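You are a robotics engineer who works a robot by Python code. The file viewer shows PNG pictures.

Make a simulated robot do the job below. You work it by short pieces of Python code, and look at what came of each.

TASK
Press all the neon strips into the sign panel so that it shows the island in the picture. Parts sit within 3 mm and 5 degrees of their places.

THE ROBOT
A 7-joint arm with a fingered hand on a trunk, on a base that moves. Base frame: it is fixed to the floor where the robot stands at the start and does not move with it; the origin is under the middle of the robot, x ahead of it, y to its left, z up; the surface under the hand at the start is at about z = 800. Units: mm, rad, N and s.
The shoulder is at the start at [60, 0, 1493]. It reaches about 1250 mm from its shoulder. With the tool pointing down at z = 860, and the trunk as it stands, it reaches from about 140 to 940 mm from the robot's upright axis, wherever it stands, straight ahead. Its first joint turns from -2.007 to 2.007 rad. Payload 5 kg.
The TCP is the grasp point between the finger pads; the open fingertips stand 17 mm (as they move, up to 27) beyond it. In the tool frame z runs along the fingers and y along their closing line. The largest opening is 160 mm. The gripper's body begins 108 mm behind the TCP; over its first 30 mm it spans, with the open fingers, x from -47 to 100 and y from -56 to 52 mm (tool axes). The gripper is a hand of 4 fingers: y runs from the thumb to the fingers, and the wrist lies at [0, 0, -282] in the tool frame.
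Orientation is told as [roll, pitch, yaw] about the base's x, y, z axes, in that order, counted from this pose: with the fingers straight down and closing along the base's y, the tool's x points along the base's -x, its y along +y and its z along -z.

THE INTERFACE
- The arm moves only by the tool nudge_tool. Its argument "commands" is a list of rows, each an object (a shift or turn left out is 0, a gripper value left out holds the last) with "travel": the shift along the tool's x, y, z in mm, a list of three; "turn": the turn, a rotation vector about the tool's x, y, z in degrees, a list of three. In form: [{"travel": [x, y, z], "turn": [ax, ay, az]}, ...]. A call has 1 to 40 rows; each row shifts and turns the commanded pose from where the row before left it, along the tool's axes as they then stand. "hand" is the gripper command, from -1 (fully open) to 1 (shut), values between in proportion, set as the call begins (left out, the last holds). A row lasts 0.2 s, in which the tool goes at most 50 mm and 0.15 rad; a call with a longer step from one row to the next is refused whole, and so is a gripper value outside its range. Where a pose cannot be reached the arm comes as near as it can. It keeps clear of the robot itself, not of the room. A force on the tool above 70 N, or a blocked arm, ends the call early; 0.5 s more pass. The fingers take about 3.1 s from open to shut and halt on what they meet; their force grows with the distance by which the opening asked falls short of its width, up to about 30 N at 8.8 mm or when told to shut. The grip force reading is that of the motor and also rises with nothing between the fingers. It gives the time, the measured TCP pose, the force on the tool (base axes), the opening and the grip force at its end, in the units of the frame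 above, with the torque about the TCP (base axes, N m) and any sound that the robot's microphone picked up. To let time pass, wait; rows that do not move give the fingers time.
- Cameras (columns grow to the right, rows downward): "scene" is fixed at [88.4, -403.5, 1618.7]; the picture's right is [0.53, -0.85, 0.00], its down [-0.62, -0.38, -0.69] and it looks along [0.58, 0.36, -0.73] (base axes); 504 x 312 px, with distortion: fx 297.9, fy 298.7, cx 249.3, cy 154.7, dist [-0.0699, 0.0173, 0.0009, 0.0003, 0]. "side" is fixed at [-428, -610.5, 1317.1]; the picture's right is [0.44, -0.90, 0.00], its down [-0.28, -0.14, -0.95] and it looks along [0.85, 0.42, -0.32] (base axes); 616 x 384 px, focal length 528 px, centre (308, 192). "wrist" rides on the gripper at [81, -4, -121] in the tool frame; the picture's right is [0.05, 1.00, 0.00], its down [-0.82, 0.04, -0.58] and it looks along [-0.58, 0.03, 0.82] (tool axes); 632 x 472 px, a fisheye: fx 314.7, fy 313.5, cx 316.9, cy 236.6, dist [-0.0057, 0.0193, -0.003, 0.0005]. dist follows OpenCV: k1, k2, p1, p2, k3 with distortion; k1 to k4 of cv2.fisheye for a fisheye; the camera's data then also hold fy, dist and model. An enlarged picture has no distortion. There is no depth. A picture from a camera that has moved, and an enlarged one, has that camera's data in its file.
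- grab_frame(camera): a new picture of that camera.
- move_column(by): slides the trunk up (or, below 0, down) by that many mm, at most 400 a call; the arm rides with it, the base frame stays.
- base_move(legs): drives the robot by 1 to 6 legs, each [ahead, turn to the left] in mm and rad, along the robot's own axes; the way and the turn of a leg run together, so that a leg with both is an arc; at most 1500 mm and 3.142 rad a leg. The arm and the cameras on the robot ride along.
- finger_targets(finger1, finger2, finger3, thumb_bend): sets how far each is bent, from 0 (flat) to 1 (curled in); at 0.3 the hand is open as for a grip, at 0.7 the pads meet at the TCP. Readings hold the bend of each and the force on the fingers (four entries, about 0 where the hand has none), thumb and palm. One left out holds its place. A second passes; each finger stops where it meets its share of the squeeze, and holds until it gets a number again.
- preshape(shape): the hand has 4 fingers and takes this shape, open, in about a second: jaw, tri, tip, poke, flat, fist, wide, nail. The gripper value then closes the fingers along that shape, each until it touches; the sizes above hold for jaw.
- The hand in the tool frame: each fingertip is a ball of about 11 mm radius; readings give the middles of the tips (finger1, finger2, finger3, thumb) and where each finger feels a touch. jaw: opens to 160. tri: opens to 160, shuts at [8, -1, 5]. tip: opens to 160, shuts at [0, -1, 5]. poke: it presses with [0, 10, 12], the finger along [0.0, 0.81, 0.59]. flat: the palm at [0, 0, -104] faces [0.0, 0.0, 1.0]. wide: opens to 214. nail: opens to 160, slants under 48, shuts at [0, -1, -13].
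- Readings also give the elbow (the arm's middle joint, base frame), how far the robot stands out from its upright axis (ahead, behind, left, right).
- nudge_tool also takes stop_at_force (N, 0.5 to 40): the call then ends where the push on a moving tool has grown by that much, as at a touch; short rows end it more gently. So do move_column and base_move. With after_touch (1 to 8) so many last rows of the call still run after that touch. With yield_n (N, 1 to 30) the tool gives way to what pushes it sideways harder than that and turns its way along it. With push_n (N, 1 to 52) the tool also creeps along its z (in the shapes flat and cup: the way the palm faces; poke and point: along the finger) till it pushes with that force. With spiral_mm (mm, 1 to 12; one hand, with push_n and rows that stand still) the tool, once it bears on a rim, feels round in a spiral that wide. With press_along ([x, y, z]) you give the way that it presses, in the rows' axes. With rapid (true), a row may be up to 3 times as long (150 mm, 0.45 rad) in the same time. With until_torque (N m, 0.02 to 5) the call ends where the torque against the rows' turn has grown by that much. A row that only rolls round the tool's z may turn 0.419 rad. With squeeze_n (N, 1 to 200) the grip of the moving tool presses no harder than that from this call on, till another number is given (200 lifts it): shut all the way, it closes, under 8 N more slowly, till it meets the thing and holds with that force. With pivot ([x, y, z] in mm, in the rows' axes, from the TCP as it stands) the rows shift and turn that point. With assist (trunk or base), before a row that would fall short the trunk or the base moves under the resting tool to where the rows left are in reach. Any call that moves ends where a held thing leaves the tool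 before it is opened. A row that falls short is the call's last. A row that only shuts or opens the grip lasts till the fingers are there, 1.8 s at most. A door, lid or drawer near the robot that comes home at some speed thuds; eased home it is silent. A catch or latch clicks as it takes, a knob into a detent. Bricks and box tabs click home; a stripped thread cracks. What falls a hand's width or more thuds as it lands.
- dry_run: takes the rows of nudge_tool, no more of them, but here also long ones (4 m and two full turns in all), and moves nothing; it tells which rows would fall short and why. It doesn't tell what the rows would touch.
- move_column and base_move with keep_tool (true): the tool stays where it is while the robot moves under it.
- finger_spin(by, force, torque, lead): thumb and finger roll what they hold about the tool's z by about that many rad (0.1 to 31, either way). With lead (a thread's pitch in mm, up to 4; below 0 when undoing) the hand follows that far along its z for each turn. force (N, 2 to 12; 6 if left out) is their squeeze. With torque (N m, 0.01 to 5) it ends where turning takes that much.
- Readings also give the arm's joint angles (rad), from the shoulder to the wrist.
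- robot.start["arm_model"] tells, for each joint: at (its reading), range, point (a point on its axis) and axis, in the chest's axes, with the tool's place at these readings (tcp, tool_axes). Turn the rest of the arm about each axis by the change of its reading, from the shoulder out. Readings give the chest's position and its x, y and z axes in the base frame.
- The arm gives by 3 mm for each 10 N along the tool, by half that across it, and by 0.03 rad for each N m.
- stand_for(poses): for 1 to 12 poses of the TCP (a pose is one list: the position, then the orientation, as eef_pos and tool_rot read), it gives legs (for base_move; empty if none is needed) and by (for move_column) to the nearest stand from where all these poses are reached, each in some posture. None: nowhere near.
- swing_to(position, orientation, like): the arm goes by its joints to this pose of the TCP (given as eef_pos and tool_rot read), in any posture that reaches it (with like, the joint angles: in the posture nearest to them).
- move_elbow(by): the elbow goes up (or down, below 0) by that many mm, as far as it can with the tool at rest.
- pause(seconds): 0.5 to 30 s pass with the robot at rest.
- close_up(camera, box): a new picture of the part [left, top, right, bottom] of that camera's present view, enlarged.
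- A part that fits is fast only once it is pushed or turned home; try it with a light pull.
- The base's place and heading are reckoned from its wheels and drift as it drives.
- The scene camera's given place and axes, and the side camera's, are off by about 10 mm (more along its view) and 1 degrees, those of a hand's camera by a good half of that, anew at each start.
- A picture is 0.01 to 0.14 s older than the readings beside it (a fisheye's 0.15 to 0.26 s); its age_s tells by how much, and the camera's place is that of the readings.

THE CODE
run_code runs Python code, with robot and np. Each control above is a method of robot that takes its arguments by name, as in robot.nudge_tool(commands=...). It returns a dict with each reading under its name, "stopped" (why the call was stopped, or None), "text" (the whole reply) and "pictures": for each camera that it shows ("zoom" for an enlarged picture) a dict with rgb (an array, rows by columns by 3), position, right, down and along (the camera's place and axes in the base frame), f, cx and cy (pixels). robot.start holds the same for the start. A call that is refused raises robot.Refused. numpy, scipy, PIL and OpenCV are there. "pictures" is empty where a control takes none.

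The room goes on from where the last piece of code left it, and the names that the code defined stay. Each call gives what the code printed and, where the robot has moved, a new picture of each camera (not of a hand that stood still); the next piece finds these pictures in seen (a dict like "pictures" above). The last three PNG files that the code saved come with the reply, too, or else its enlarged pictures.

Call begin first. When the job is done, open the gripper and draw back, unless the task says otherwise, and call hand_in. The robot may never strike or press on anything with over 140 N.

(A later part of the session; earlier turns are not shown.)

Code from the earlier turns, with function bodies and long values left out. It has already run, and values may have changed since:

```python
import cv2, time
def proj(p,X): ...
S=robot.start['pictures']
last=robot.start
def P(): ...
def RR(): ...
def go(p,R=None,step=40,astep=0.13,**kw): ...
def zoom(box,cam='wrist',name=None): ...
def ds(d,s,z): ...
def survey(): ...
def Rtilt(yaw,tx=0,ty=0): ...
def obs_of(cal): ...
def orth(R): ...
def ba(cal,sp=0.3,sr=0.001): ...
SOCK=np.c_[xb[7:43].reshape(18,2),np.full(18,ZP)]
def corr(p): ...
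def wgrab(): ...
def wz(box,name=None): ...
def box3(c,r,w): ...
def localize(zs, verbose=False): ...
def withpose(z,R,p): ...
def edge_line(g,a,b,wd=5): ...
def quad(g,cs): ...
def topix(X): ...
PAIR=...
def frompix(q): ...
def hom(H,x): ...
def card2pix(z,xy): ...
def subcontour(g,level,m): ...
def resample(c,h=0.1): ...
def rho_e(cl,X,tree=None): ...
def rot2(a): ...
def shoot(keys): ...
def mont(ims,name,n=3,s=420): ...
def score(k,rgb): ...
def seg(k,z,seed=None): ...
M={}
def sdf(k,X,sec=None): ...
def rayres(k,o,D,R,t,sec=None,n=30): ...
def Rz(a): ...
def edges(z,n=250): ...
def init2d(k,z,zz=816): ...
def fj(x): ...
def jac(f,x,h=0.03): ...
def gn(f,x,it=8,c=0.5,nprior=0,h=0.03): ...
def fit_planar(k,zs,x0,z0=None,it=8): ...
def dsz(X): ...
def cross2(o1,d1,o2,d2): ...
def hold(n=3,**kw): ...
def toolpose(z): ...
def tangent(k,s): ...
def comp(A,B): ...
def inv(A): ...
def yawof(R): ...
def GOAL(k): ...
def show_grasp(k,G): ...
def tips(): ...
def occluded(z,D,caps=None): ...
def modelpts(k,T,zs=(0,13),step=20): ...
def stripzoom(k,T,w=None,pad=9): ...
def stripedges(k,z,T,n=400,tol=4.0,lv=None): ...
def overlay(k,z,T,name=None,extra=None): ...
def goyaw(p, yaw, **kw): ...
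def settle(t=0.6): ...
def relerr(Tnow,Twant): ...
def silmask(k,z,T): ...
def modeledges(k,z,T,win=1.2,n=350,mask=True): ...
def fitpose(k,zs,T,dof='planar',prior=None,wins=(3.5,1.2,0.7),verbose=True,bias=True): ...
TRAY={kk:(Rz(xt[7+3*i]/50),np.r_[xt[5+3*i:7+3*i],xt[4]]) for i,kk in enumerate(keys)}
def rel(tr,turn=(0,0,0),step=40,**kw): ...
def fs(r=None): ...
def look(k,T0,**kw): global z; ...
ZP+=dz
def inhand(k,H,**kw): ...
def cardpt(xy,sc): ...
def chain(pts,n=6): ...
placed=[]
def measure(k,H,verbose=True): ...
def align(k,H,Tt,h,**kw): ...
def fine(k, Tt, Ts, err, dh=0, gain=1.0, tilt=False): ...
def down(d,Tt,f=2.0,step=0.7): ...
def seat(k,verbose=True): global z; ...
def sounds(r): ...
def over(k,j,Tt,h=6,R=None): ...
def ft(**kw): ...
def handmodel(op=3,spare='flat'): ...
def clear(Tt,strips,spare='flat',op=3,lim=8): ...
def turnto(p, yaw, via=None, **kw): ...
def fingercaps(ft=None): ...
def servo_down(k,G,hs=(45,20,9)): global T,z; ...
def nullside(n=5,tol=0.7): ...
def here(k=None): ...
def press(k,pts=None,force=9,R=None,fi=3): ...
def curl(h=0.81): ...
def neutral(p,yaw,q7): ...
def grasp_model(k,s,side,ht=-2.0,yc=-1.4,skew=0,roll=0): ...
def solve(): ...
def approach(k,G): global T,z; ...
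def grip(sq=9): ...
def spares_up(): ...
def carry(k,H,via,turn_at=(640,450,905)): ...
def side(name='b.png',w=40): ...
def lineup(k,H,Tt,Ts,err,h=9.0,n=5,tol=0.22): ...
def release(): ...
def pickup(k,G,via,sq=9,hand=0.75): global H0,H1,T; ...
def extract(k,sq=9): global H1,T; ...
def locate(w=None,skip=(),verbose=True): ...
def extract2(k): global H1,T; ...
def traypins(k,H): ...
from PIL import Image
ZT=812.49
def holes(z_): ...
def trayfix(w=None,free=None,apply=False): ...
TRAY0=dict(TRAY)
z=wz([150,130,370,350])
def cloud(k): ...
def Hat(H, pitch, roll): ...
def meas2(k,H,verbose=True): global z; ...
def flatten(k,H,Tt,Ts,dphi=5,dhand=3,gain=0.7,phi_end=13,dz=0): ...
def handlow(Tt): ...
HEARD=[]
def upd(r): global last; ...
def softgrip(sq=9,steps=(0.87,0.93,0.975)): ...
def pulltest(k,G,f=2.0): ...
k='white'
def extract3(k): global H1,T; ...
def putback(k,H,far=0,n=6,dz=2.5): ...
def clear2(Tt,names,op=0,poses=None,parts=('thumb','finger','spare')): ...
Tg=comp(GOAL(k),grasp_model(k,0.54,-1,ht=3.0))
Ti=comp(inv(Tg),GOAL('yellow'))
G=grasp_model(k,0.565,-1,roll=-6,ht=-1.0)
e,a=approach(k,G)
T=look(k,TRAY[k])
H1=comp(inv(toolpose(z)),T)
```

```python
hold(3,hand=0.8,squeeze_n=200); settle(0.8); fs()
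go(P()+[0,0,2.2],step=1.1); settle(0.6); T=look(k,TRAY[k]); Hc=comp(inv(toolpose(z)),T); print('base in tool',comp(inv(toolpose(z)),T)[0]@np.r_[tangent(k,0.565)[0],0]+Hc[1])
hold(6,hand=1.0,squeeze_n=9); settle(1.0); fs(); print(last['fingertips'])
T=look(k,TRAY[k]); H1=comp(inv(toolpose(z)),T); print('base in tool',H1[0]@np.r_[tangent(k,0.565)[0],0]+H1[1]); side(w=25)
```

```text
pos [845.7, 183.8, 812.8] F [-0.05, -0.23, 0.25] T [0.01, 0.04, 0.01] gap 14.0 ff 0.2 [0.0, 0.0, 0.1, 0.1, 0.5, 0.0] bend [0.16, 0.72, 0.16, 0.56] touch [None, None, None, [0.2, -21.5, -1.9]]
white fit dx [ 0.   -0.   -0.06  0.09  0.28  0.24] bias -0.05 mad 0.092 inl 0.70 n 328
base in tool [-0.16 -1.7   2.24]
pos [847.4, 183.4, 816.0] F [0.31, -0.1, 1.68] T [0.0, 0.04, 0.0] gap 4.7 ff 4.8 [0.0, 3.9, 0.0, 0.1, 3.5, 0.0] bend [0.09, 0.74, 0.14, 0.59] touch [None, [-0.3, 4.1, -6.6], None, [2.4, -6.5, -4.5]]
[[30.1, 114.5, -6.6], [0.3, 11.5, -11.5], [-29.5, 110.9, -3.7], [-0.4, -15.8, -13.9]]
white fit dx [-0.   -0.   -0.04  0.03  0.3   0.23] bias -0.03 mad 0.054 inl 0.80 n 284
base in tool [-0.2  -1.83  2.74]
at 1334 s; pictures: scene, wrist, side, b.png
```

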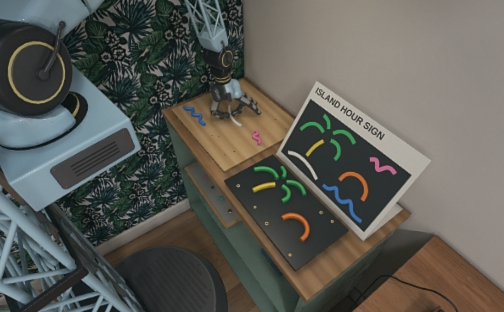

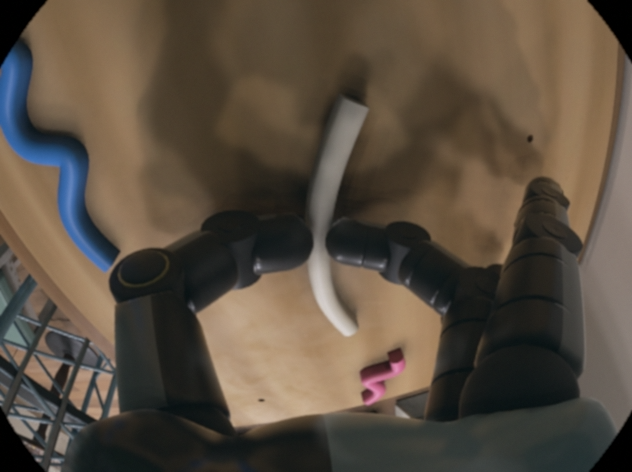

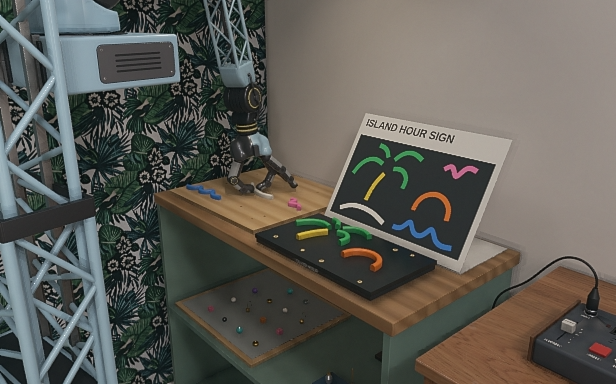

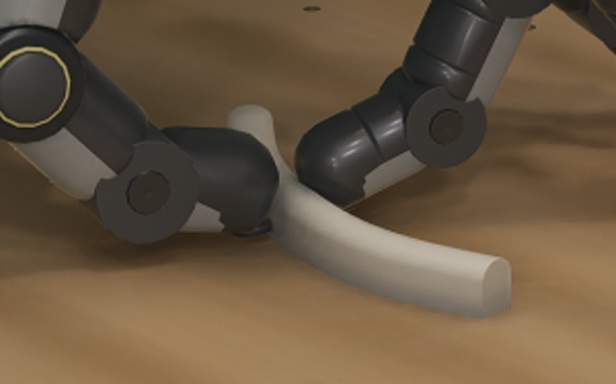

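```python
settle(2.0); fs()
r=hold(6,hand=1.0,squeeze_n=12); settle(1.0); fs(); print(r['text'][:900])
```

```text
pos [847.4, 183.4, 816.0] F [0.24, -0.05, 1.76] T [0.01, 0.02, 0.0] gap 4.7 ff 5.0 [0.0, 3.9, 0.0, 0.0, 3.5, 0.1] bend [0.09, 0.74, 0.14, 0.59] touch [None, [-1.0, 4.1, -6.3], None, [1.8, -6.6, -4.6]]
pos [847.4, 183.4, 816.0] F [0.13, 0.09, 1.63] T [0.0, 0.0, 0.01] gap 4.7 ff 5.5 [0.0, 3.9, 0.1, 0.1, 3.6, 0.0] bend [0.08, 0.74, 0.13, 0.59] touch [None, [-1.3, 5.1, -5.8], None, [2.8, -7.1, -4.9]]
clock: 1337.0
eef_pos: [847.4, 183.4, 816.0]
tool_rot: [0.105, -0.003, -2.26]
contact_force: [0.7, -0.5, 1.9]
mean force: [0.25, -0.19, 1.6]
torque: [-0.04, 0.01, 0.0]
finger_gap: 4.7
finger_force: 5.2
shape: nail
bend: [0.08, 0.74, 0.13, 0.59]
finger forces: [0.1, 3.9, 0.0, 0.0, 3.7, 0.0]
fingertips: [[30.0, 117.2, -7.6], [0.3, 11.5, -11.5], [-29.8, 112.0, -4.1], [-0.4, -15.8, -13.9]]
touch: [-, [-1.1, 4.7, -6.3], -, [1.6, -7.2, -4.9]]
joint angles: [-0.44, 1.18, -0.119, 1.791, 0.257, 0.11, 0.604]
elbow: [694.0, 229.9, 1540.8]
joints allow a turn about the tool's z of: [3.316, -5.061]
trunk travel left (down, up): [-744.0, 246.0]
robot x, y, heading: [168.2, 150.3, -0.227]
stands out: [788.0, 310.0, 350.0, 350.0]
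chest position: [169.4, 149.0, 1389.4]
chest axes: [[0.9745, -0.2244, -0.0001], [0.2244, 0.9745, -0.0002], [0.0001, 0.0002, 1.0]]
stops so far: 3
at 1338 s; pictures: scene, wrist, side
```

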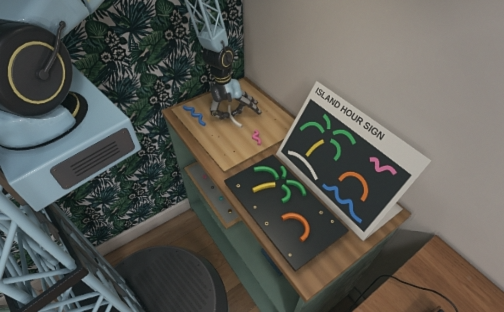

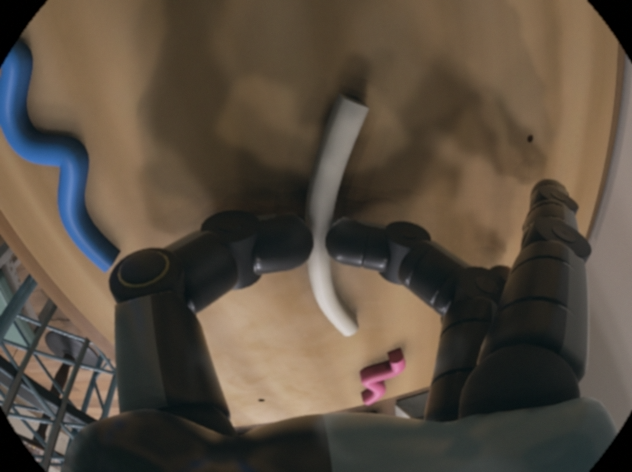

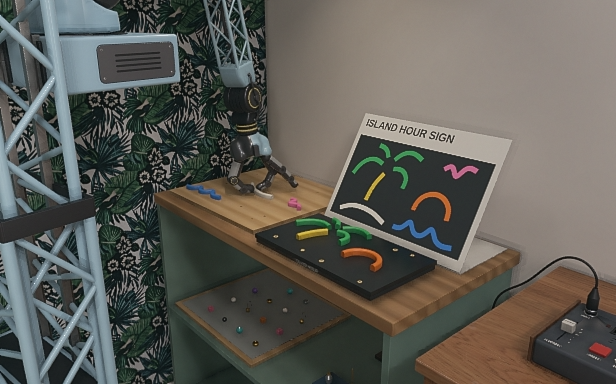

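```python
hold(4,hand=0.72,squeeze_n=200); settle(0.8); fs()
def base_in_tool(s):
    global T,H1
    T=look(k,TRAY[k],verbose=False,prior=[1e-3,1e-3,10,10,10,1.5]); H1=comp(inv(toolpose(z)),T); b=H1[0]@np.r_[tangent(k,s)[0],0]+H1[1]; print('base in tool',b); return b
for i in range(3):
    b=base_in_tool(0.565)
    if abs(b[2]-3.7)<0.4 and abs(b[1]+1.6)<0.6: break
    rel([0,(b[1]+1.6)*0.8,(b[2]-3.7)*0.8],step=1); settle(0.6)
hold(6,hand=1.0,squeeze_n=9); settle(1.0); fs(); print(last['fingertips']); b=base_in_tool(0.565); side(w=25)
```

```text
pos [847.4, 183.4, 815.4] F [-0.26, -0.24, 0.32] T [0.01, 0.02, -0.04] gap 22.7 ff 0.0 [0.0, 0.0, 0.1, 0.1, 0.0, 0.0] bend [0.02, 0.7, 0.02, 0.55] touch None
base in tool [-0.1  -1.8   2.06]
base in tool [-0.31 -1.9   2.97]
base in tool [-0.8  -1.09  3.82]
pos [845.9, 184.2, 817.1] F [2.22, -1.37, 1.12] T [-0.04, 0.0, 0.05] gap 4.0 ff 8.7 [0.2, 8.5, 0.0, 0.1, 5.9, 0.0] bend [0.27, 0.74, 0.15, 0.86] touch [None, [-3.7, 5.0, -2.8], None, [6.0, -6.3, -2.6]]
[[29.6, 95.6, 4.1], [-0.1, 12.2, -11.6], [-29.9, 106.7, -1.3], [0.4, -16.4, -13.8]]
base in tool [-0.8  -1.75  3.73]
at 1347 s; pictures: scene, wrist, side, b.png
```

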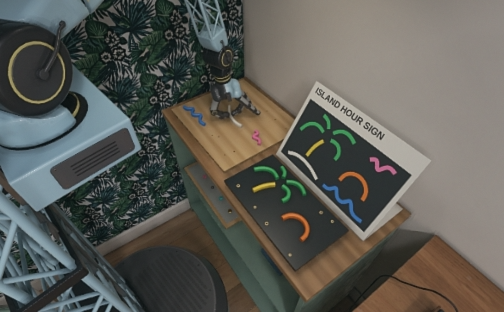

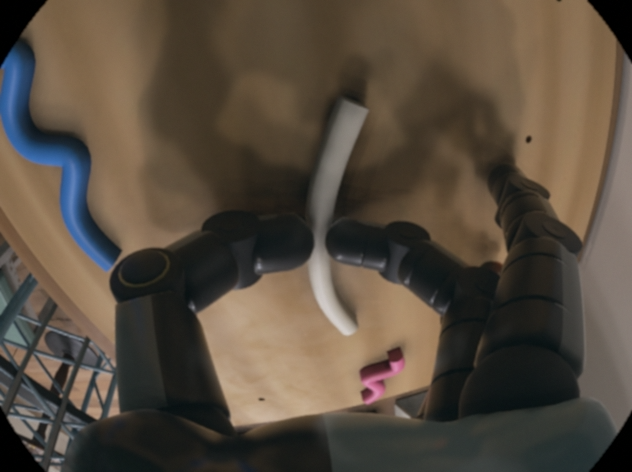

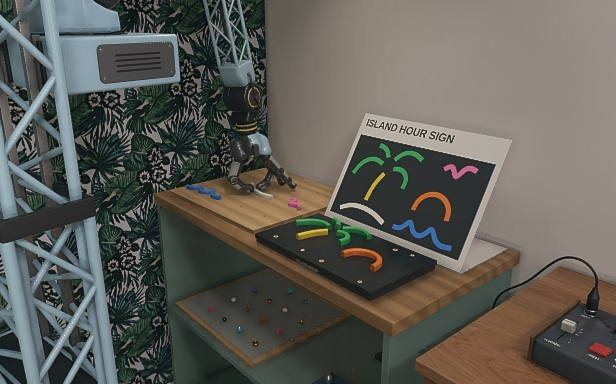

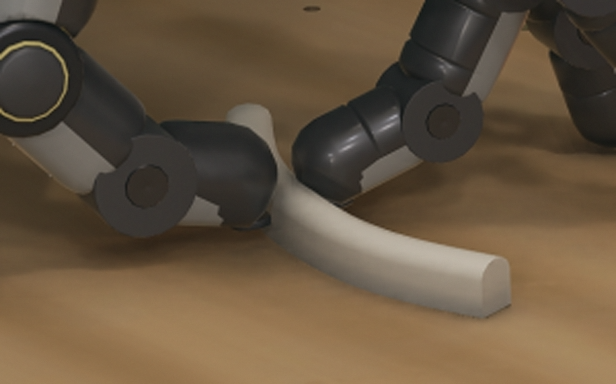

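```python
def tq(n=4):
    A_=[];D_=[]
    for i in range(n):
        settle(0.5); A_.append(last['torque'][2]); t=last['touch']
        if t and t[1] and t[3]: D_.append(t[3][0]-t[1][0])
    return np.mean(A_),(np.mean(D_) if D_ else 0)
def untwist(n=4):
    for i in range(n):
        nullside(2,0.6); tz,dx=tq(); print('   twist %.3f dx %.1f'%(tz,dx))
        if abs(dx)<3.5 or abs(tz)<0.012: break
        rel([0,0,0],RR().T@np.array([0,0,np.sign(dx)*1.5])); settle(0.5)
untwist()
def lift(k):
    global H1,T
    T=look(k,TRAY[k]); H1=comp(inv(toolpose(z)),T); TRAY[k]=T; ok=True
    for i in range(5):
        go(P()+[0,0,2.5],step=0.9); settle(0.5); fs(); nullside(1,0.6); H1=inhand(k,H1,verbose=False); Ts,dv=traypins(k,H1)
        if np.degrees(np.arccos(Ts[0][2,2]))>9 or last['mean force'][2]<-1.8: ok=False; break
        if dv[:,2].min()>2: break
    if ok and dv[:,2].min()>1: go(P()+[0,0,15],step=4,stop_at_force=3); settle(); fs(); H1=inhand(k,H1)
    overlay(k,z,comp(toolpose(z),H1),'a.png'); side(); return ok
print(lift(k))
```

```text
pos [846.0, 184.2, 817.1] F [0.63, -1.44, 0.82] T [0.01, -0.02, 0.06] gap 3.8 ff 8.8 [0.4, 7.9, 0.1, 0.0, 6.9, 0.1] bend [0.27, 0.74, 0.15, 0.86] touch [None, [-3.7, 5.6, -3.3], None, [5.9, -6.8, -1.7]]
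pos [846.6, 183.4, 815.9] F [0.93, 2.26, 0.52] T [0.01, 0.0, 0.07] gap 3.6 ff 8.6 [0.2, 7.7, 0.0, 0.1, 8.1, 0.0] bend [0.27, 0.74, 0.15, 0.86] touch [None, [-2.5, 4.1, -2.8], None, [5.6, -6.5, -1.7]]
   twist 0.050 dx 8.2
pos [846.5, 183.4, 815.9] F [0.49, 0.46, 0.71] T [-0.02, -0.05, 0.01] gap 3.6 ff 8.6 [0.2, 7.7, 0.1, 0.1, 7.7, 0.1] bend [0.27, 0.74, 0.15, 0.86] touch [None, [1.4, 3.9, -3.4], None, [-0.8, -6.9, -1.7]]
pos [847.4, 184.5, 817.1] F [0.07, -0.28, 0.06] T [0.03, 0.03, 0.01] gap 3.4 ff 9.2 [0.1, 7.6, 0.1, 0.0, 7.5, 0.0] bend [0.27, 0.74, 0.15, 0.86] touch [None, [-0.7, 3.7, -2.1], None, [-0.1, -7.0, -1.4]]
   twist 0.005 dx 0.2
white fit dx [-0.    0.    0.14  0.04  0.27  0.92] bias -0.06 mad 0.058 inl 0.89 n 286
pos [847.1, 182.9, 818.6] F [-0.22, 0.02, -0.81] T [0.04, -0.04, -0.01] gap 3.3 ff 9.3 [0.0, 7.3, 0.0, 0.0, 7.7, 0.1] bend [0.27, 0.74, 0.15, 0.86] touch [None, [1.2, 4.6, -1.6], None, [-2.2, -6.9, -2.0]]
in hand [-9.17  6.68  4.56] change [0.81 0.55 0.06] tilt [-0.79  6.92]
roots [-0.02 -0.35  2.49  0.04 -0.4   3.6 ] tips [-0.05 -0.23 -4.21  0.01 -0.28 -3.1 ] tilt [ 0.32 -1.01]
pos [847.0, 183.3, 821.7] F [0.95, 1.41, -0.02] T [0.0, 0.01, 0.03] gap 3.3 ff 9.1 [0.0, 7.3, 0.0, 0.1, 7.5, 0.1] bend [0.27, 0.74, 0.15, 0.86] touch [None, [1.0, 3.4, -1.3], None, [1.2, -6.4, -2.1]]
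pos [848.5, 184.2, 821.8] F [-0.77, -0.09, -0.63] T [0.02, -0.02, -0.07] gap 3.0 ff 9.2 [0.1, 6.7, 0.0, 0.0, 7.9, 0.1] bend [0.27, 0.74, 0.15, 0.59] touch [None, [1.9, 3.6, -1.8], None, [-3.7, -8.2, -2.6]]
in hand [-8.85  6.42  3.54] change [-3.89  0.92  0.04] tilt [-1.71  3.05]
roots [ 0.92 -0.03  5.57  0.81  0.02  7.7 ] tips [ 1.31 -0.12 -1.12  1.19 -0.07  1.01] tilt [-3.27  0.73]
pos [847.8, 183.7, 823.5] F [0.43, -0.16, -0.09] T [-0.01, 0.03, 0.02] gap 3.0 ff 8.5 [0.1, 7.3, 0.0, 0.0, 7.2, 0.1] bend [0.27, 0.74, 0.15, 0.59] touch [None, [-0.1, 3.6, -1.5], None, [-0.7, -8.0, -2.6]]
in hand [-8.9   6.64  3.48] change [-2.08 -0.16 -0.2 ] tilt [-1.55  0.99]
roots [0.66 0.61 6.57 0.16 0.93 8.13] tips [ 1.23  0.35 -0.1   0.73  0.67  1.46] tilt [-4.86  2.2 ]
pos [848.7, 183.2, 826.2] F [-0.11, 0.42, -0.21] T [0.0, 0.02, 0.0] gap 2.8 ff 9.1 [0.0, 7.6, 0.1, 0.0, 7.5, 0.0] bend [0.27, 0.74, 0.15, 0.59] touch [None, [-0.2, 3.9, -1.7], None, [-0.1, -7.8, -2.1]]
in hand [-8.88  6.75  3.47] change [ 0.03  0.02 -0.01] tilt [-1.57  1.02]
roots [ 2.63  0.26  9.33  2.1   0.6  11.09] tips [3.2  0.02 2.66 2.67 0.36 4.42] tilt [-4.87  2.06]
pos [847.4, 183.7, 842.2] F [0.0, 0.16, -0.39] T [0.02, -0.04, 0.01] gap 2.8 ff 9.1 [0.0, 7.6, 0.0, 0.0, 7.5, 0.1] bend [0.27, 0.74, 0.15, 0.59] touch [None, [-0.2, 4.0, -2.1], None, [-0.3, -7.9, -1.6]]
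white fit dx [-0.09 -0.02 -0.02 -0.01 -0.01 -0.07] bias -0.02 mad 0.054 inl 0.92 n 283
in hand [-8.89  6.74  3.55] change [-0.07 -0.06  0.02] tilt [-1.51  0.95]
True
at 1365 s; pictures: scene, wrist, side, a.png, b.png
```

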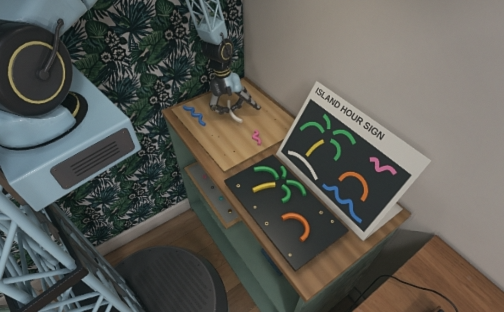

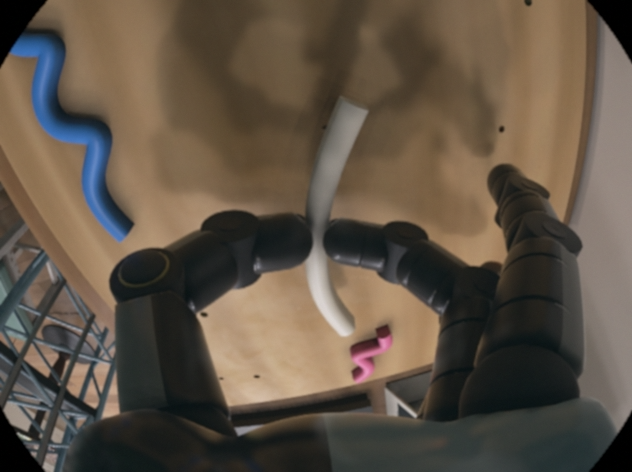

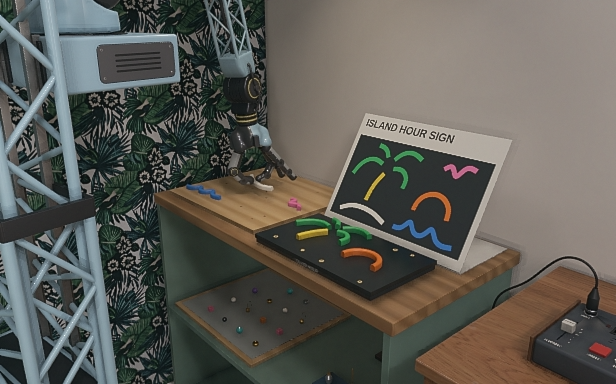

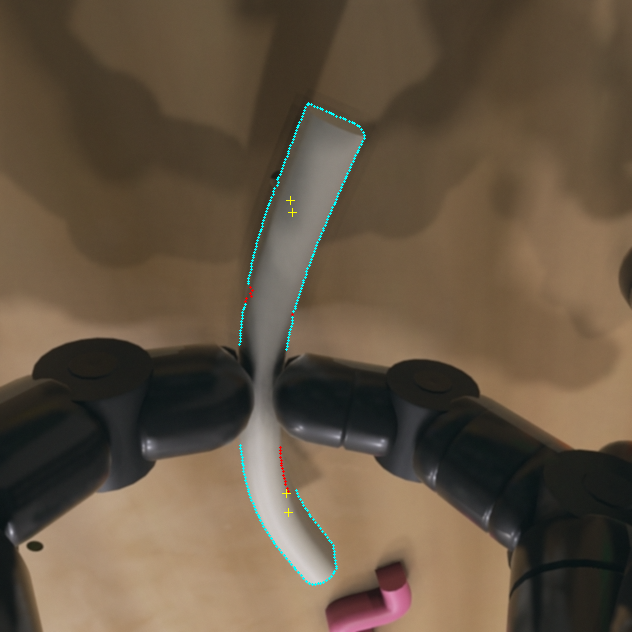

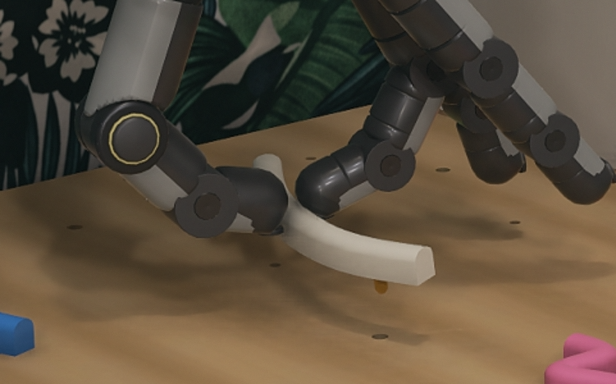

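```python
Rp,pp=comp(GOAL(k),inv(H1)); Xt=np.array(tips())@Rp.T+pp; print('tips at goal',dsz(Xt),[clear2((Rp,pp+[0,0,h]),placed,op=op) for h,op in((0,0),(3,0),(3,4))])
go(P()+[0,0,25],step=8)
H,Tt,Ts,err=carry(k,H1,via=190); fs()
overlay(k,z,comp(toolpose(z),H),'a.png'); side()
```

```text
tips at goal [[443.5  103.88 825.1 ]
 [530.61 127.13 840.69]
 [437.11 163.89 832.25]
 [557.38 124.25 841.02]] [{'thumb:yellow': -0.4}, {'thumb:yellow': 1.3}, {'thumb:yellow': 1.0}]
pos [546.4, -99.9, 893.5] F [-0.17, 0.08, -0.14] T [-0.01, 0.02, -0.01] gap 2.2 ff 8.8 [0.0, 7.3, 0.0, 0.0, 7.1, 0.0] bend [0.27, 0.74, 0.15, 0.59] touch [None, [0.1, 4.1, -2.1], None, [0.8, -7.0, -1.9]]
[0.621, 0.988, 0.211, 2.353, -2.386, 0.258, -0.981] [[ 559.07   35.36 1627.3 ]]
white fit dx [-1.32 -1.81 -0.01  0.03 -0.12 -1.04] bias 0.08 mad 0.048 inl 1.00 n 283
in hand [-8.79  6.66  4.59] change [2.22 0.32 0.  ] tilt [-1.83  3.17]
loc sockets 0 strip pts 4 dr mrad [-0.5   0.09 -0.25] dp [ 0.34 -1.18 -0.12] rms 0.37
white fit dx [ 0.15 -0.1  -0.09  0.03  0.15 -0.38] bias 0.11 mad 0.039 inl 0.99 n 283
in hand [-8.93  6.68  4.97] change [ 0.02 -0.18  0.08] tilt [-1.65  3.18]
pin tips minus sockets (d,s,z) [ 1.71 -0.45 16.47  0.93 -0.44 16.03] strip rot [ 0.21 -0.15 -0.46] height 23.25
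loc sockets 0 strip pts 2 dr mrad [-0.26 -0.11  0.25] dp [ 0.85 -0.45  0.16] rms 0.3
white fit dx [ 0.01  0.15  0.05 -0.04 -0.02  0.14] bias 0.11 mad 0.043 inl 1.00 n 284
in hand [-8.89  6.71  4.84] change [-0.14  0.07 -0.04] tilt [-1.71  3.05]
pin tips minus sockets (d,s,z) [0.5  0.36 4.23 0.73 0.36 4.55] strip rot [0.01 0.49 0.13] height 11.39
pos [545.7, -99.7, 842.1] F [-0.2, -0.37, -0.21] T [0.02, 0.01, -0.01] gap 2.2 ff 8.6 [0.1, 7.3, 0.0, 0.0, 7.0, 0.1] bend [0.27, 0.74, 0.15, 0.59] touch [None, [-0.1, 4.2, -2.0], None, [-0.4, -7.2, -2.5]]
at 1385 s; pictures: scene, wrist, side, a.png, b.png
```

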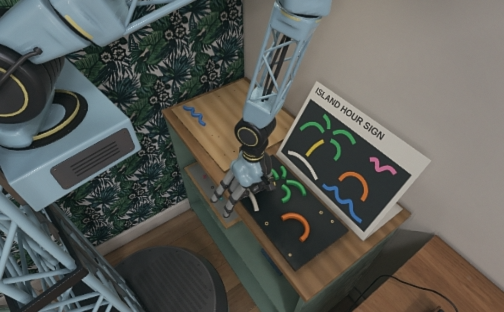

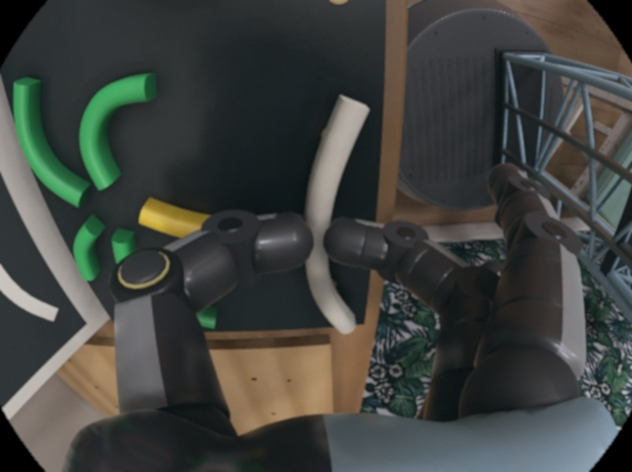

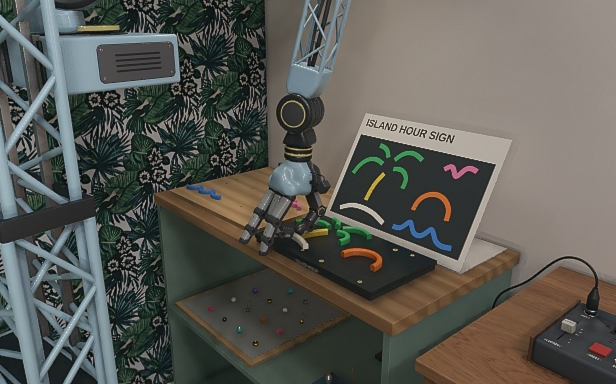

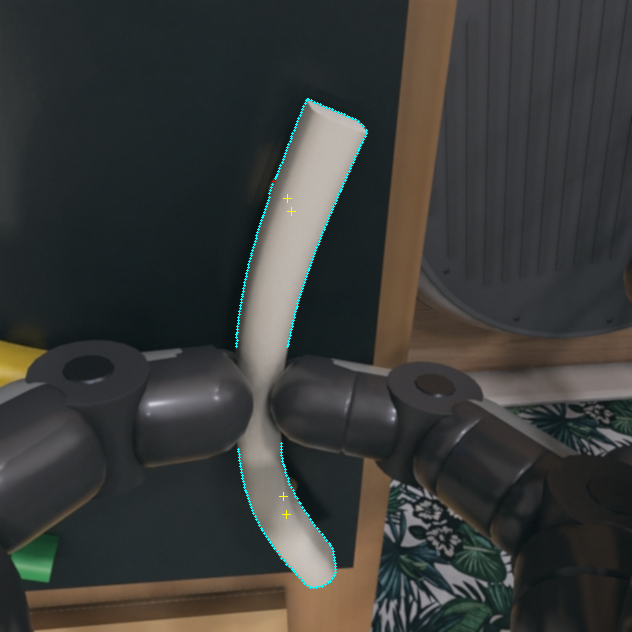

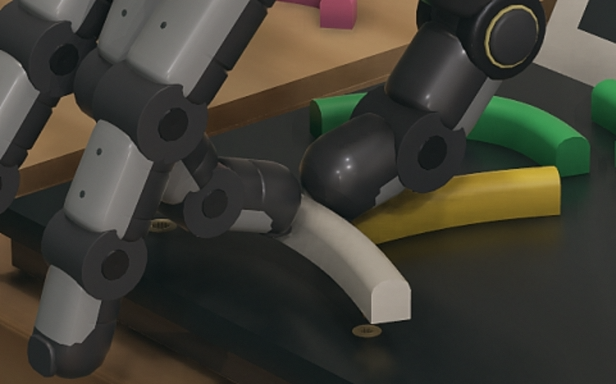

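```python
H,Tt,Ts,err=lineup(k,H,Tt,Ts,err,n=3)
uv=proj(S['side'],SOCK[list(PAIR[k])].mean(0))[0]; _=zoom([uv[0]-24,uv[1]-18,uv[0]+24,uv[1]+12],'side','a.png')
down(Ts[1][2]-ZP-3.5,Tt,f=2,step=0.6); H,Tt,Ts,err=measure(k,H)
_=zoom([uv[0]-24,uv[1]-18,uv[0]+24,uv[1]+12],'side','b.png')
```

```text
white fit dx [-0.04  0.05  0.01 -0.01 -0.03  0.08] bias 0.10 mad 0.038 inl 0.99 n 284
in hand [-8.86  6.71  4.76] change [-0.03  0.06 -0.01] tilt [-1.77  3.02]
pin tips minus sockets (d,s,z) [-0.12 -0.88  3.17  0.   -0.88  3.56] strip rot [0.03 0.63 0.07] height 10.37
white fit dx [ 0.02 -0.04 -0.    0.    0.01 -0.01] bias 0.10 mad 0.037 inl 0.99 n 284
in hand [-8.88  6.72  4.78] change [ 0.03 -0.03  0.  ] tilt [-1.74  3.05]
pin tips minus sockets (d,s,z) [-0.88  0.34  2.48 -0.73  0.34  2.82] strip rot [-0.    0.49  0.09] height 9.65
white fit dx [-0.01 -0.04 -0.    0.01 -0.    0.01] bias 0.10 mad 0.037 inl 1.00 n 284
in hand [-8.88  6.71  4.77] change [ 0.04 -0.02  0.  ] tilt [-1.72  3.09]
pin tips minus sockets (d,s,z) [0.66 0.61 2.32 0.73 0.61 2.7 ] strip rot [-0.05  0.44  0.04] height 9.51
STOP stopped in row 8: the force on the tool changed by as much as was asked; the commanded pose now lies on the row's line, as far along as the tool got
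pos [545.2, -98.7, 835.7] F [-0.01, -0.09, 0.19] T [-0.03, 0.0, 0.01] gap 2.2 ff 8.9 [0.0, 7.4, 0.1, 0.0, 7.5, 0.1] bend [0.27, 0.74, 0.15, 0.59] touch [None, [0.2, 3.9, -2.7], None, [-0.5, -7.9, -2.4]]
loc sockets 0 strip pts 2 dr mrad [-0.52  0.03  0.04] dp [ 0.35 -1.85  0.13] rms 0.25
white fit dx [-0.17  0.1   0.01 -0.03  0.04 -0.15] bias 0.10 mad 0.035 inl 1.00 n 283
in hand [-8.89  6.75  4.92] change [-0.01  0.2   0.  ] tilt [-1.92  3.08]
pin tips minus sockets (d,s,z) [-0.46  0.4  -1.62 -0.29  0.4  -0.97] strip rot [-0.2   0.48  0.1 ] height 5.71
at 1391 s; pictures: scene, wrist, side, a.png, b.png
```

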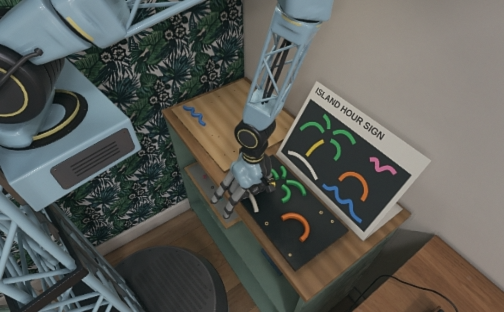

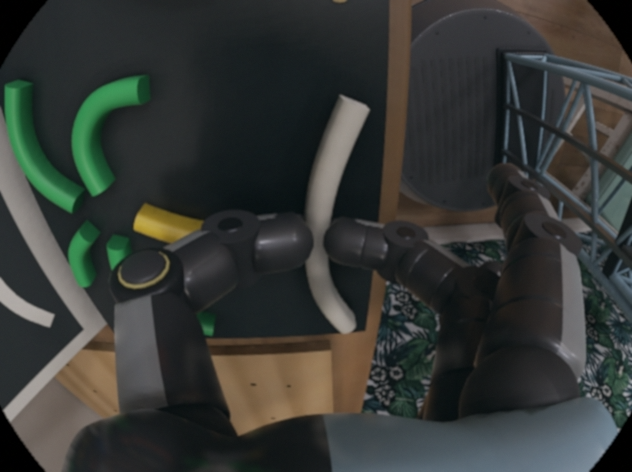

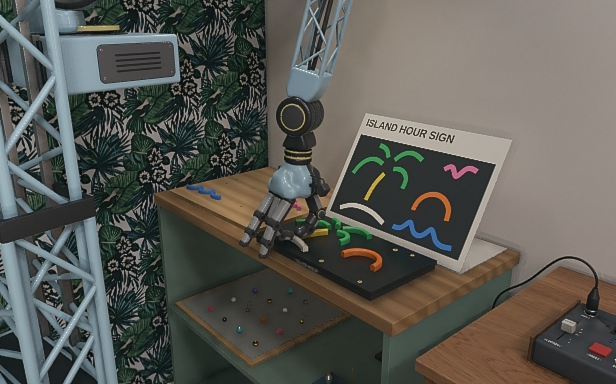

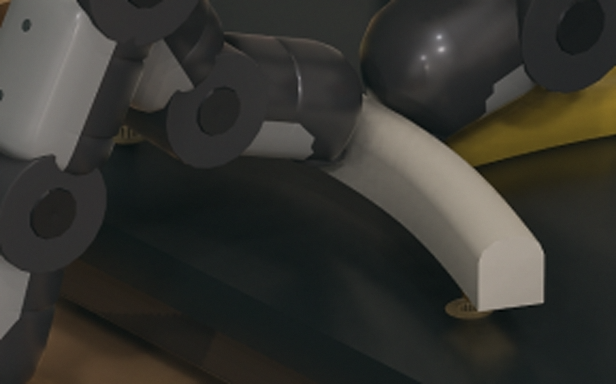

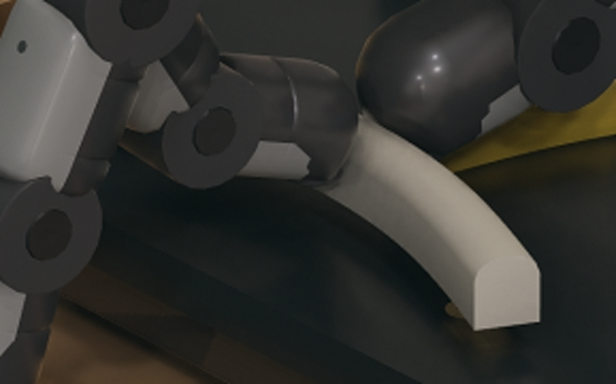

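```python
down(3.2,Tt,f=2.5,step=0.5); H,Tt,Ts,err=measure(k,H)
_=zoom([uv[0]-24,uv[1]-18,uv[0]+24,uv[1]+12],'side','b.png')
```

```text
pos [545.4, -99.1, 833.3] F [0.04, 0.33, -0.16] T [0.02, -0.01, -0.01] gap 2.2 ff 8.9 [0.0, 7.4, 0.0, 0.1, 7.2, 0.0] bend [0.27, 0.74, 0.15, 0.59] touch [None, [0.3, 4.1, -2.1], None, [-0.5, -8.1, -2.2]]
loc sockets 0 strip pts 2 dr mrad [-0.29 -0.03 -0.54] dp [-0.18 -1.28 -0.03] rms 0.17
white fit dx [ 0.19  0.2   0.01 -0.05 -0.04  0.28] bias 0.07 mad 0.045 inl 1.00 n 284
in hand [-8.84  6.79  4.64] change [-0.27 -0.07 -0.  ] tilt [-1.85  2.82]
pin tips minus sockets (d,s,z) [-0.75  0.12 -2.99 -0.64  0.12 -2.31] strip rot [-0.08  0.8   0.06] height 4.35
at 1393 s; pictures: scene, wrist, side, b.png
```

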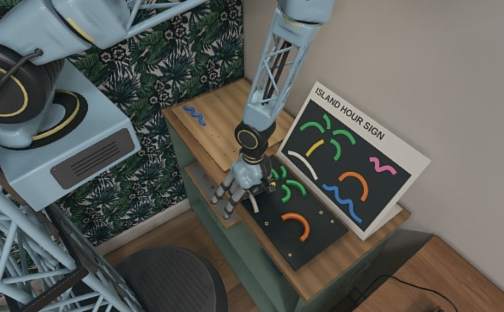

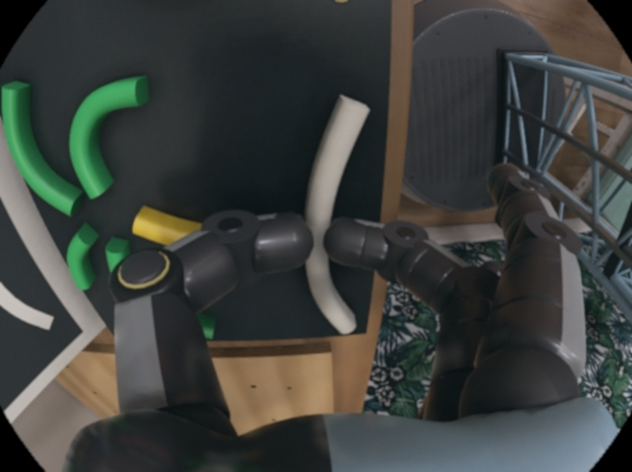

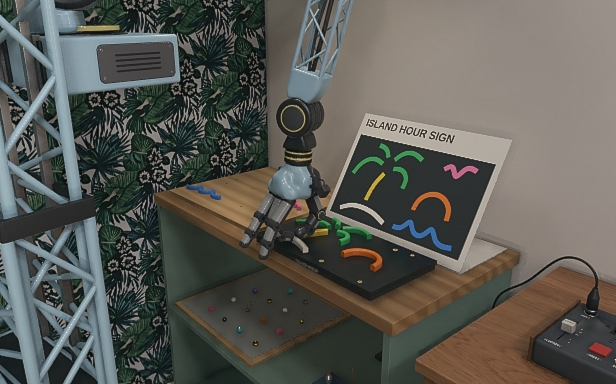

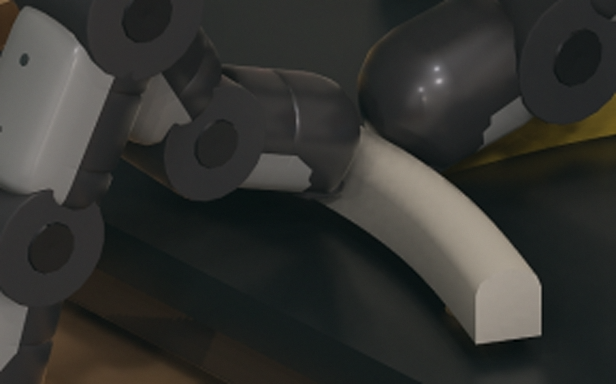

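```python
down(2.2,Tt,f=2.5,step=0.5); H,Tt,Ts,err=measure(k,H)
if Ts[1][2]-ZP<4:
    release(); T_,_=seat(k); 
    if abs(T_[1][2]-ZP)<2.5:
        press(k); placed.append(k); go(P()+[0,0,20],step=10); settle(); seat(k)
print(HEARD); side(w=50)
```

```text
STOP stopped in row 3: the force on the tool changed by as much as was asked; the commanded pose now lies on the row's line, as far along as the tool got
pos [545.0, -98.7, 832.8] F [0.16, 0.07, -0.29] T [-0.01, -0.01, 0.0] gap 2.5 ff 8.6 [0.0, 7.4, 0.1, 0.0, 7.3, 0.1] bend [0.27, 0.74, 0.15, 0.59] touch [None, [0.5, 4.6, -2.5], None, [-0.4, -8.0, -2.1]]
loc sockets 0 strip pts 2 dr mrad [-0.27  0.14  0.25] dp [-0.01 -0.59  0.07] rms 0.24
white fit dx [-0.02 -0.33 -0.05  0.02  0.03 -0.11] bias 0.06 mad 0.045 inl 0.99 n 283
in hand [-8.87  6.78  4.75] change [ 0.31 -0.14  0.03] tilt [-1.71  3.12]
pin tips minus sockets (d,s,z) [ 0.06  0.4  -4.96  0.11  0.4  -4.52] strip rot [-0.13  0.32  0.03] height 2.26
pos [543.8, -98.5, 831.6] F [-4.31, 1.65, 0.35] T [0.01, -0.03, 0.02] gap 18.2 ff 0.0 [0.0, 0.0, 0.1, 0.1, 5.2, 0.0] bend [0.02, 0.7, 0.01, 0.56] touch [None, None, None, [-6.4, -22.7, -3.4]]
white fit dx [-0.37  0.33 -0.03  0.12  0.12 -0.13] bias 0.02 mad 0.051 inl 1.00 n 350
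white seat: pins minus sockets [ 0.09  0.16 -0.53  0.04  0.16  0.28] n 4
   >>> heard: snap at 1406.4
press force [-0.2, 0.8, 3.3] [None, None, None, [1.1, -22.2, -1.5]] [0.0, 0.0, 0.0, 0.0, 4.2, 0.0]
press force [-0.1, 0.9, 5.1] [None, None, None, [0.2, -22.5, -2.1]] [0.0, 0.0, 0.0, 0.1, 4.8, 0.0]
white fit dx [-0.29  0.23 -0.03  0.04 -0.    0.17] bias 0.05 mad 0.033 inl 1.00 n 232
white seat: pins minus sockets [ 0.07  0.01 -0.14  0.02  0.02  0.47] n 5
[('white', 'heard: snap', 1406.4)]
at 1419 s; pictures: scene, wrist, side, b.png
```

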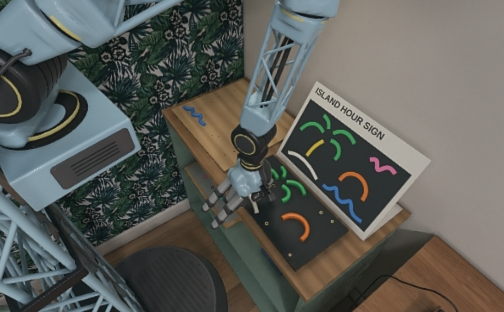

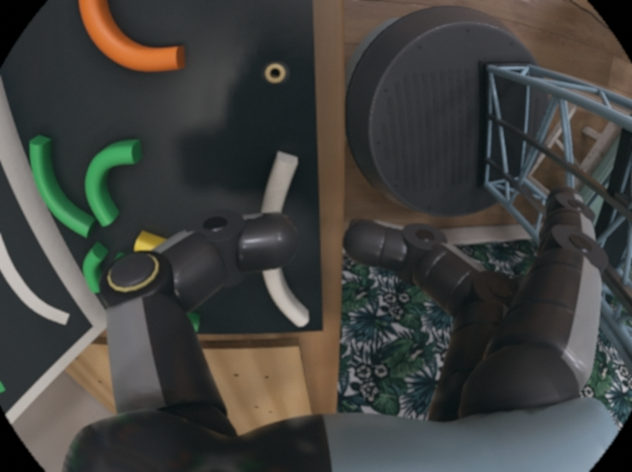

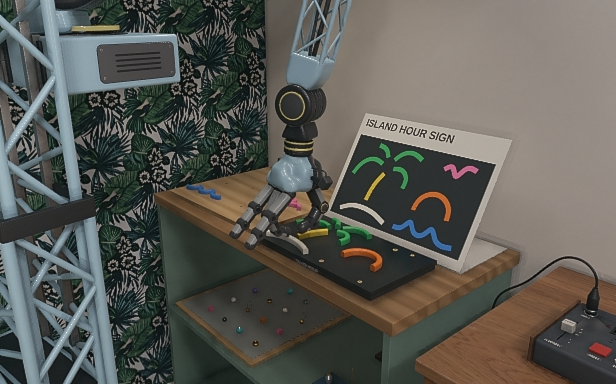

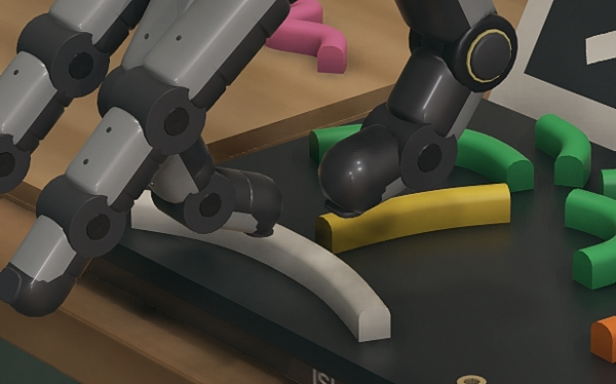

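```python
def topview(kk,opts,name):
    ims=[]
    for s,sd,sk in opts:
        G_=grasp_model(kk,s,sd,skew=sk,ht=3.7); Hh=inv(G_); im=np.full((420,420,3),255,np.uint8); sc=4
        px=lambda X:(int(210+X[1]*sc),int(210-X[0]*sc))
        cl=np.c_[M[kk]['cl'],np.zeros(len(M[kk]['cl']))]@Hh[0].T+Hh[1]
        E_=[]
        for o in (-5.6,5.6):
            E_.append([px(Hh[0]@np.r_[tangent(kk,u)[0]+o*np.array([-tangent(kk,u)[1][1],tangent(kk,u)[1][0]]),0]+Hh[1]) for u in np.linspace(0,1,150)])
        cv2.fillPoly(im,[np.array(E_[0]+E_[1][::-1])],(240,130,170))
        for p_ in np.c_[M[kk]['pins'],[0,0]]@Hh[0].T+Hh[1]: cv2.circle(im,px(p_),8,(160,120,0),-1)
        cv2.drawMarker(im,px(cl.mean(0)),(0,0,0),cv2.MARKER_CROSS,12)
        for y0,r_ in ((20.3,11),(-22.8,12)): cv2.circle(im,px((0,y0)),int(r_*sc),(60,60,60),1)
        for y0 in (4.2,-7): cv2.line(im,px((-8,y0)),px((8,y0)),(0,0,255),1)
        cv2.putText(im,str((kk,s,sd,sk)),(5,20),0,0.6,(0,0,0)); ims.append(im)
    Image.fromarray(np.hstack(ims)).save(name)
topview('pink',[(0.66,-1,0),(0.7,-1,0),(0.5,1,0)],'a.png'); topview('blue',[(0.5,-1,0),(0.48,-1,0),(0.52,-1,0)],'b.png')
```

```text
at 1419 s; pictures: a.png, b.png
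```

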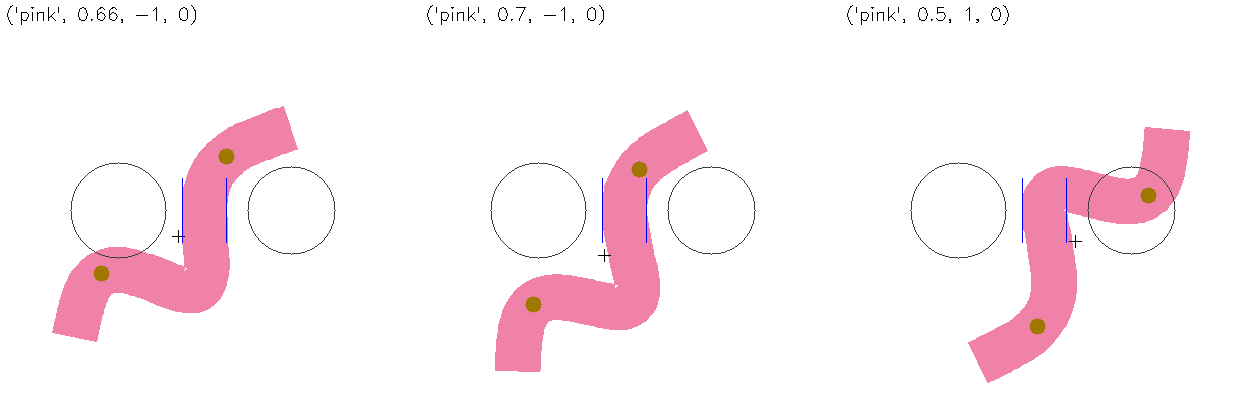

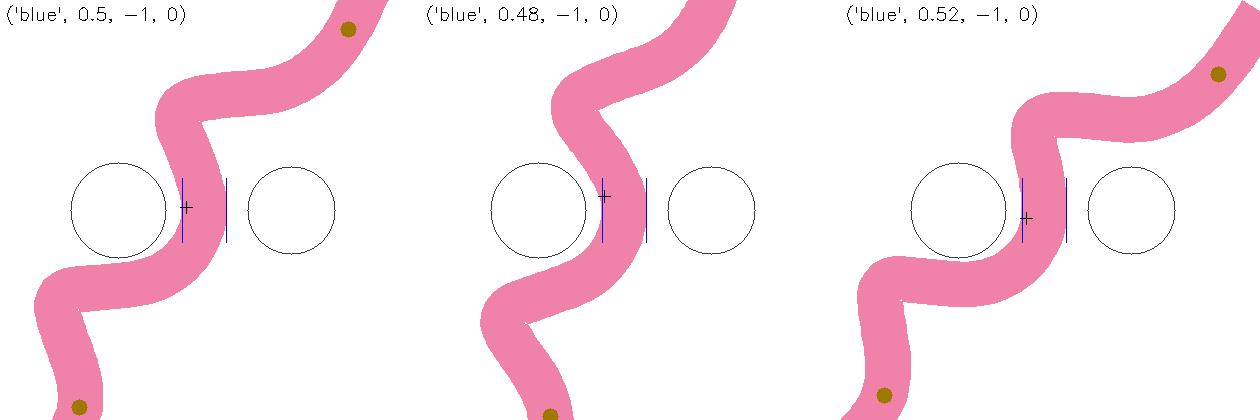

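```python
def pickup2(k,G,via,hand=0.75):
    global T
    Rg,pg=comp(TRAY[k],G); rest=[a for a in M if a not in placed and a!=k]
    print('tray',clear((Rg,pg),{a:TRAY[a] for a in rest},lim=12),'own',clear2((Rg,pg),[k],op=4,poses=TRAY),'panel',clear(comp(GOAL(k),G),{a:GOAL(a) for a in placed},lim=12),'yaws',yawof(Rg),yawof(comp(GOAL(k),G)[0]))
    q=dsz(P())[0]; go(ds(min(q[0],610),q[1],930),step=25); go(ds(620,450,950),step=35); assert turnto(ds(620,450,950),yawof(Rg),via=via)
    j=last['joint angles']; print(j,dsz(last['elbow']))
    hold(1,hand=hand,squeeze_n=200); go(pg+[0,0,110],Rg,step=25); go(pg+[0,0,65],Rg,step=15,stop_at_force=5); settle(); print(last['joint angles'],dsz(last['elbow']))
    servo_down(k,G,(35,13))
    T=look(k,TRAY[k]); e,a=relerr(toolpose(z),comp(T,G)); rel([e[0],e[1],e[2]-2],a,step=2,stop_at_force=2.5); settle(); fs()
    for i in range(4):
        T=look(k,TRAY[k],verbose=False,prior=[1e-3,1e-3,10,10,10,1.5]); e,a=relerr(toolpose(z),comp(T,G)); print('err',e,a)
        if abs(e[2])<0.4 and abs(e[1])<0.6 and abs(e[0])<1.0: break
        rel(e*0.8,a*0.8,step=1); settle(0.6)
    fs(); overlay(k,z,T,'a.png'); side(w=30)
k='pink'; G=grasp_model(k,0.675,-1,roll=-6,ht=3.6,yc=-1.6)
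pickup2(k,G,via=-329)
```

```text
tray {} own {'thumb:pink': 1.6, 'finger:pink': 3.1} panel {} yaws 85.73688023106062 119.37327365607868
DRY would fall short: row 33, 34, 35, 36, 37, 38, 39, 40 (row 33: joint 7 at its end (1 is at the shoulder); short by 3.0 mm and 0.14 rad; another posture of the arm reaches the last pose; with assist the robot looks for a place from which the rows are in reach)
Traceback (most recent call last):
  File "code163", line 16, in <module>
    pickup2(k,G,via=-329)
    ~~~~~~~^^^^^^^^^^^^^^
  File "code163", line 5, in pickup2
    q=dsz(P())[0]; go(ds(min(q[0],610),q[1],930),step=25); go(ds(620,450,950),step=35); assert turnto(ds(620,450,950),yawof(Rg),via=via)
                                                                                               ~~~~~~^^^^^^^^^^^^^^^^^^^^^^^^^^^^^^^^^^^
AssertionError
at 1423 s; pictures: scene, wrist, side
```

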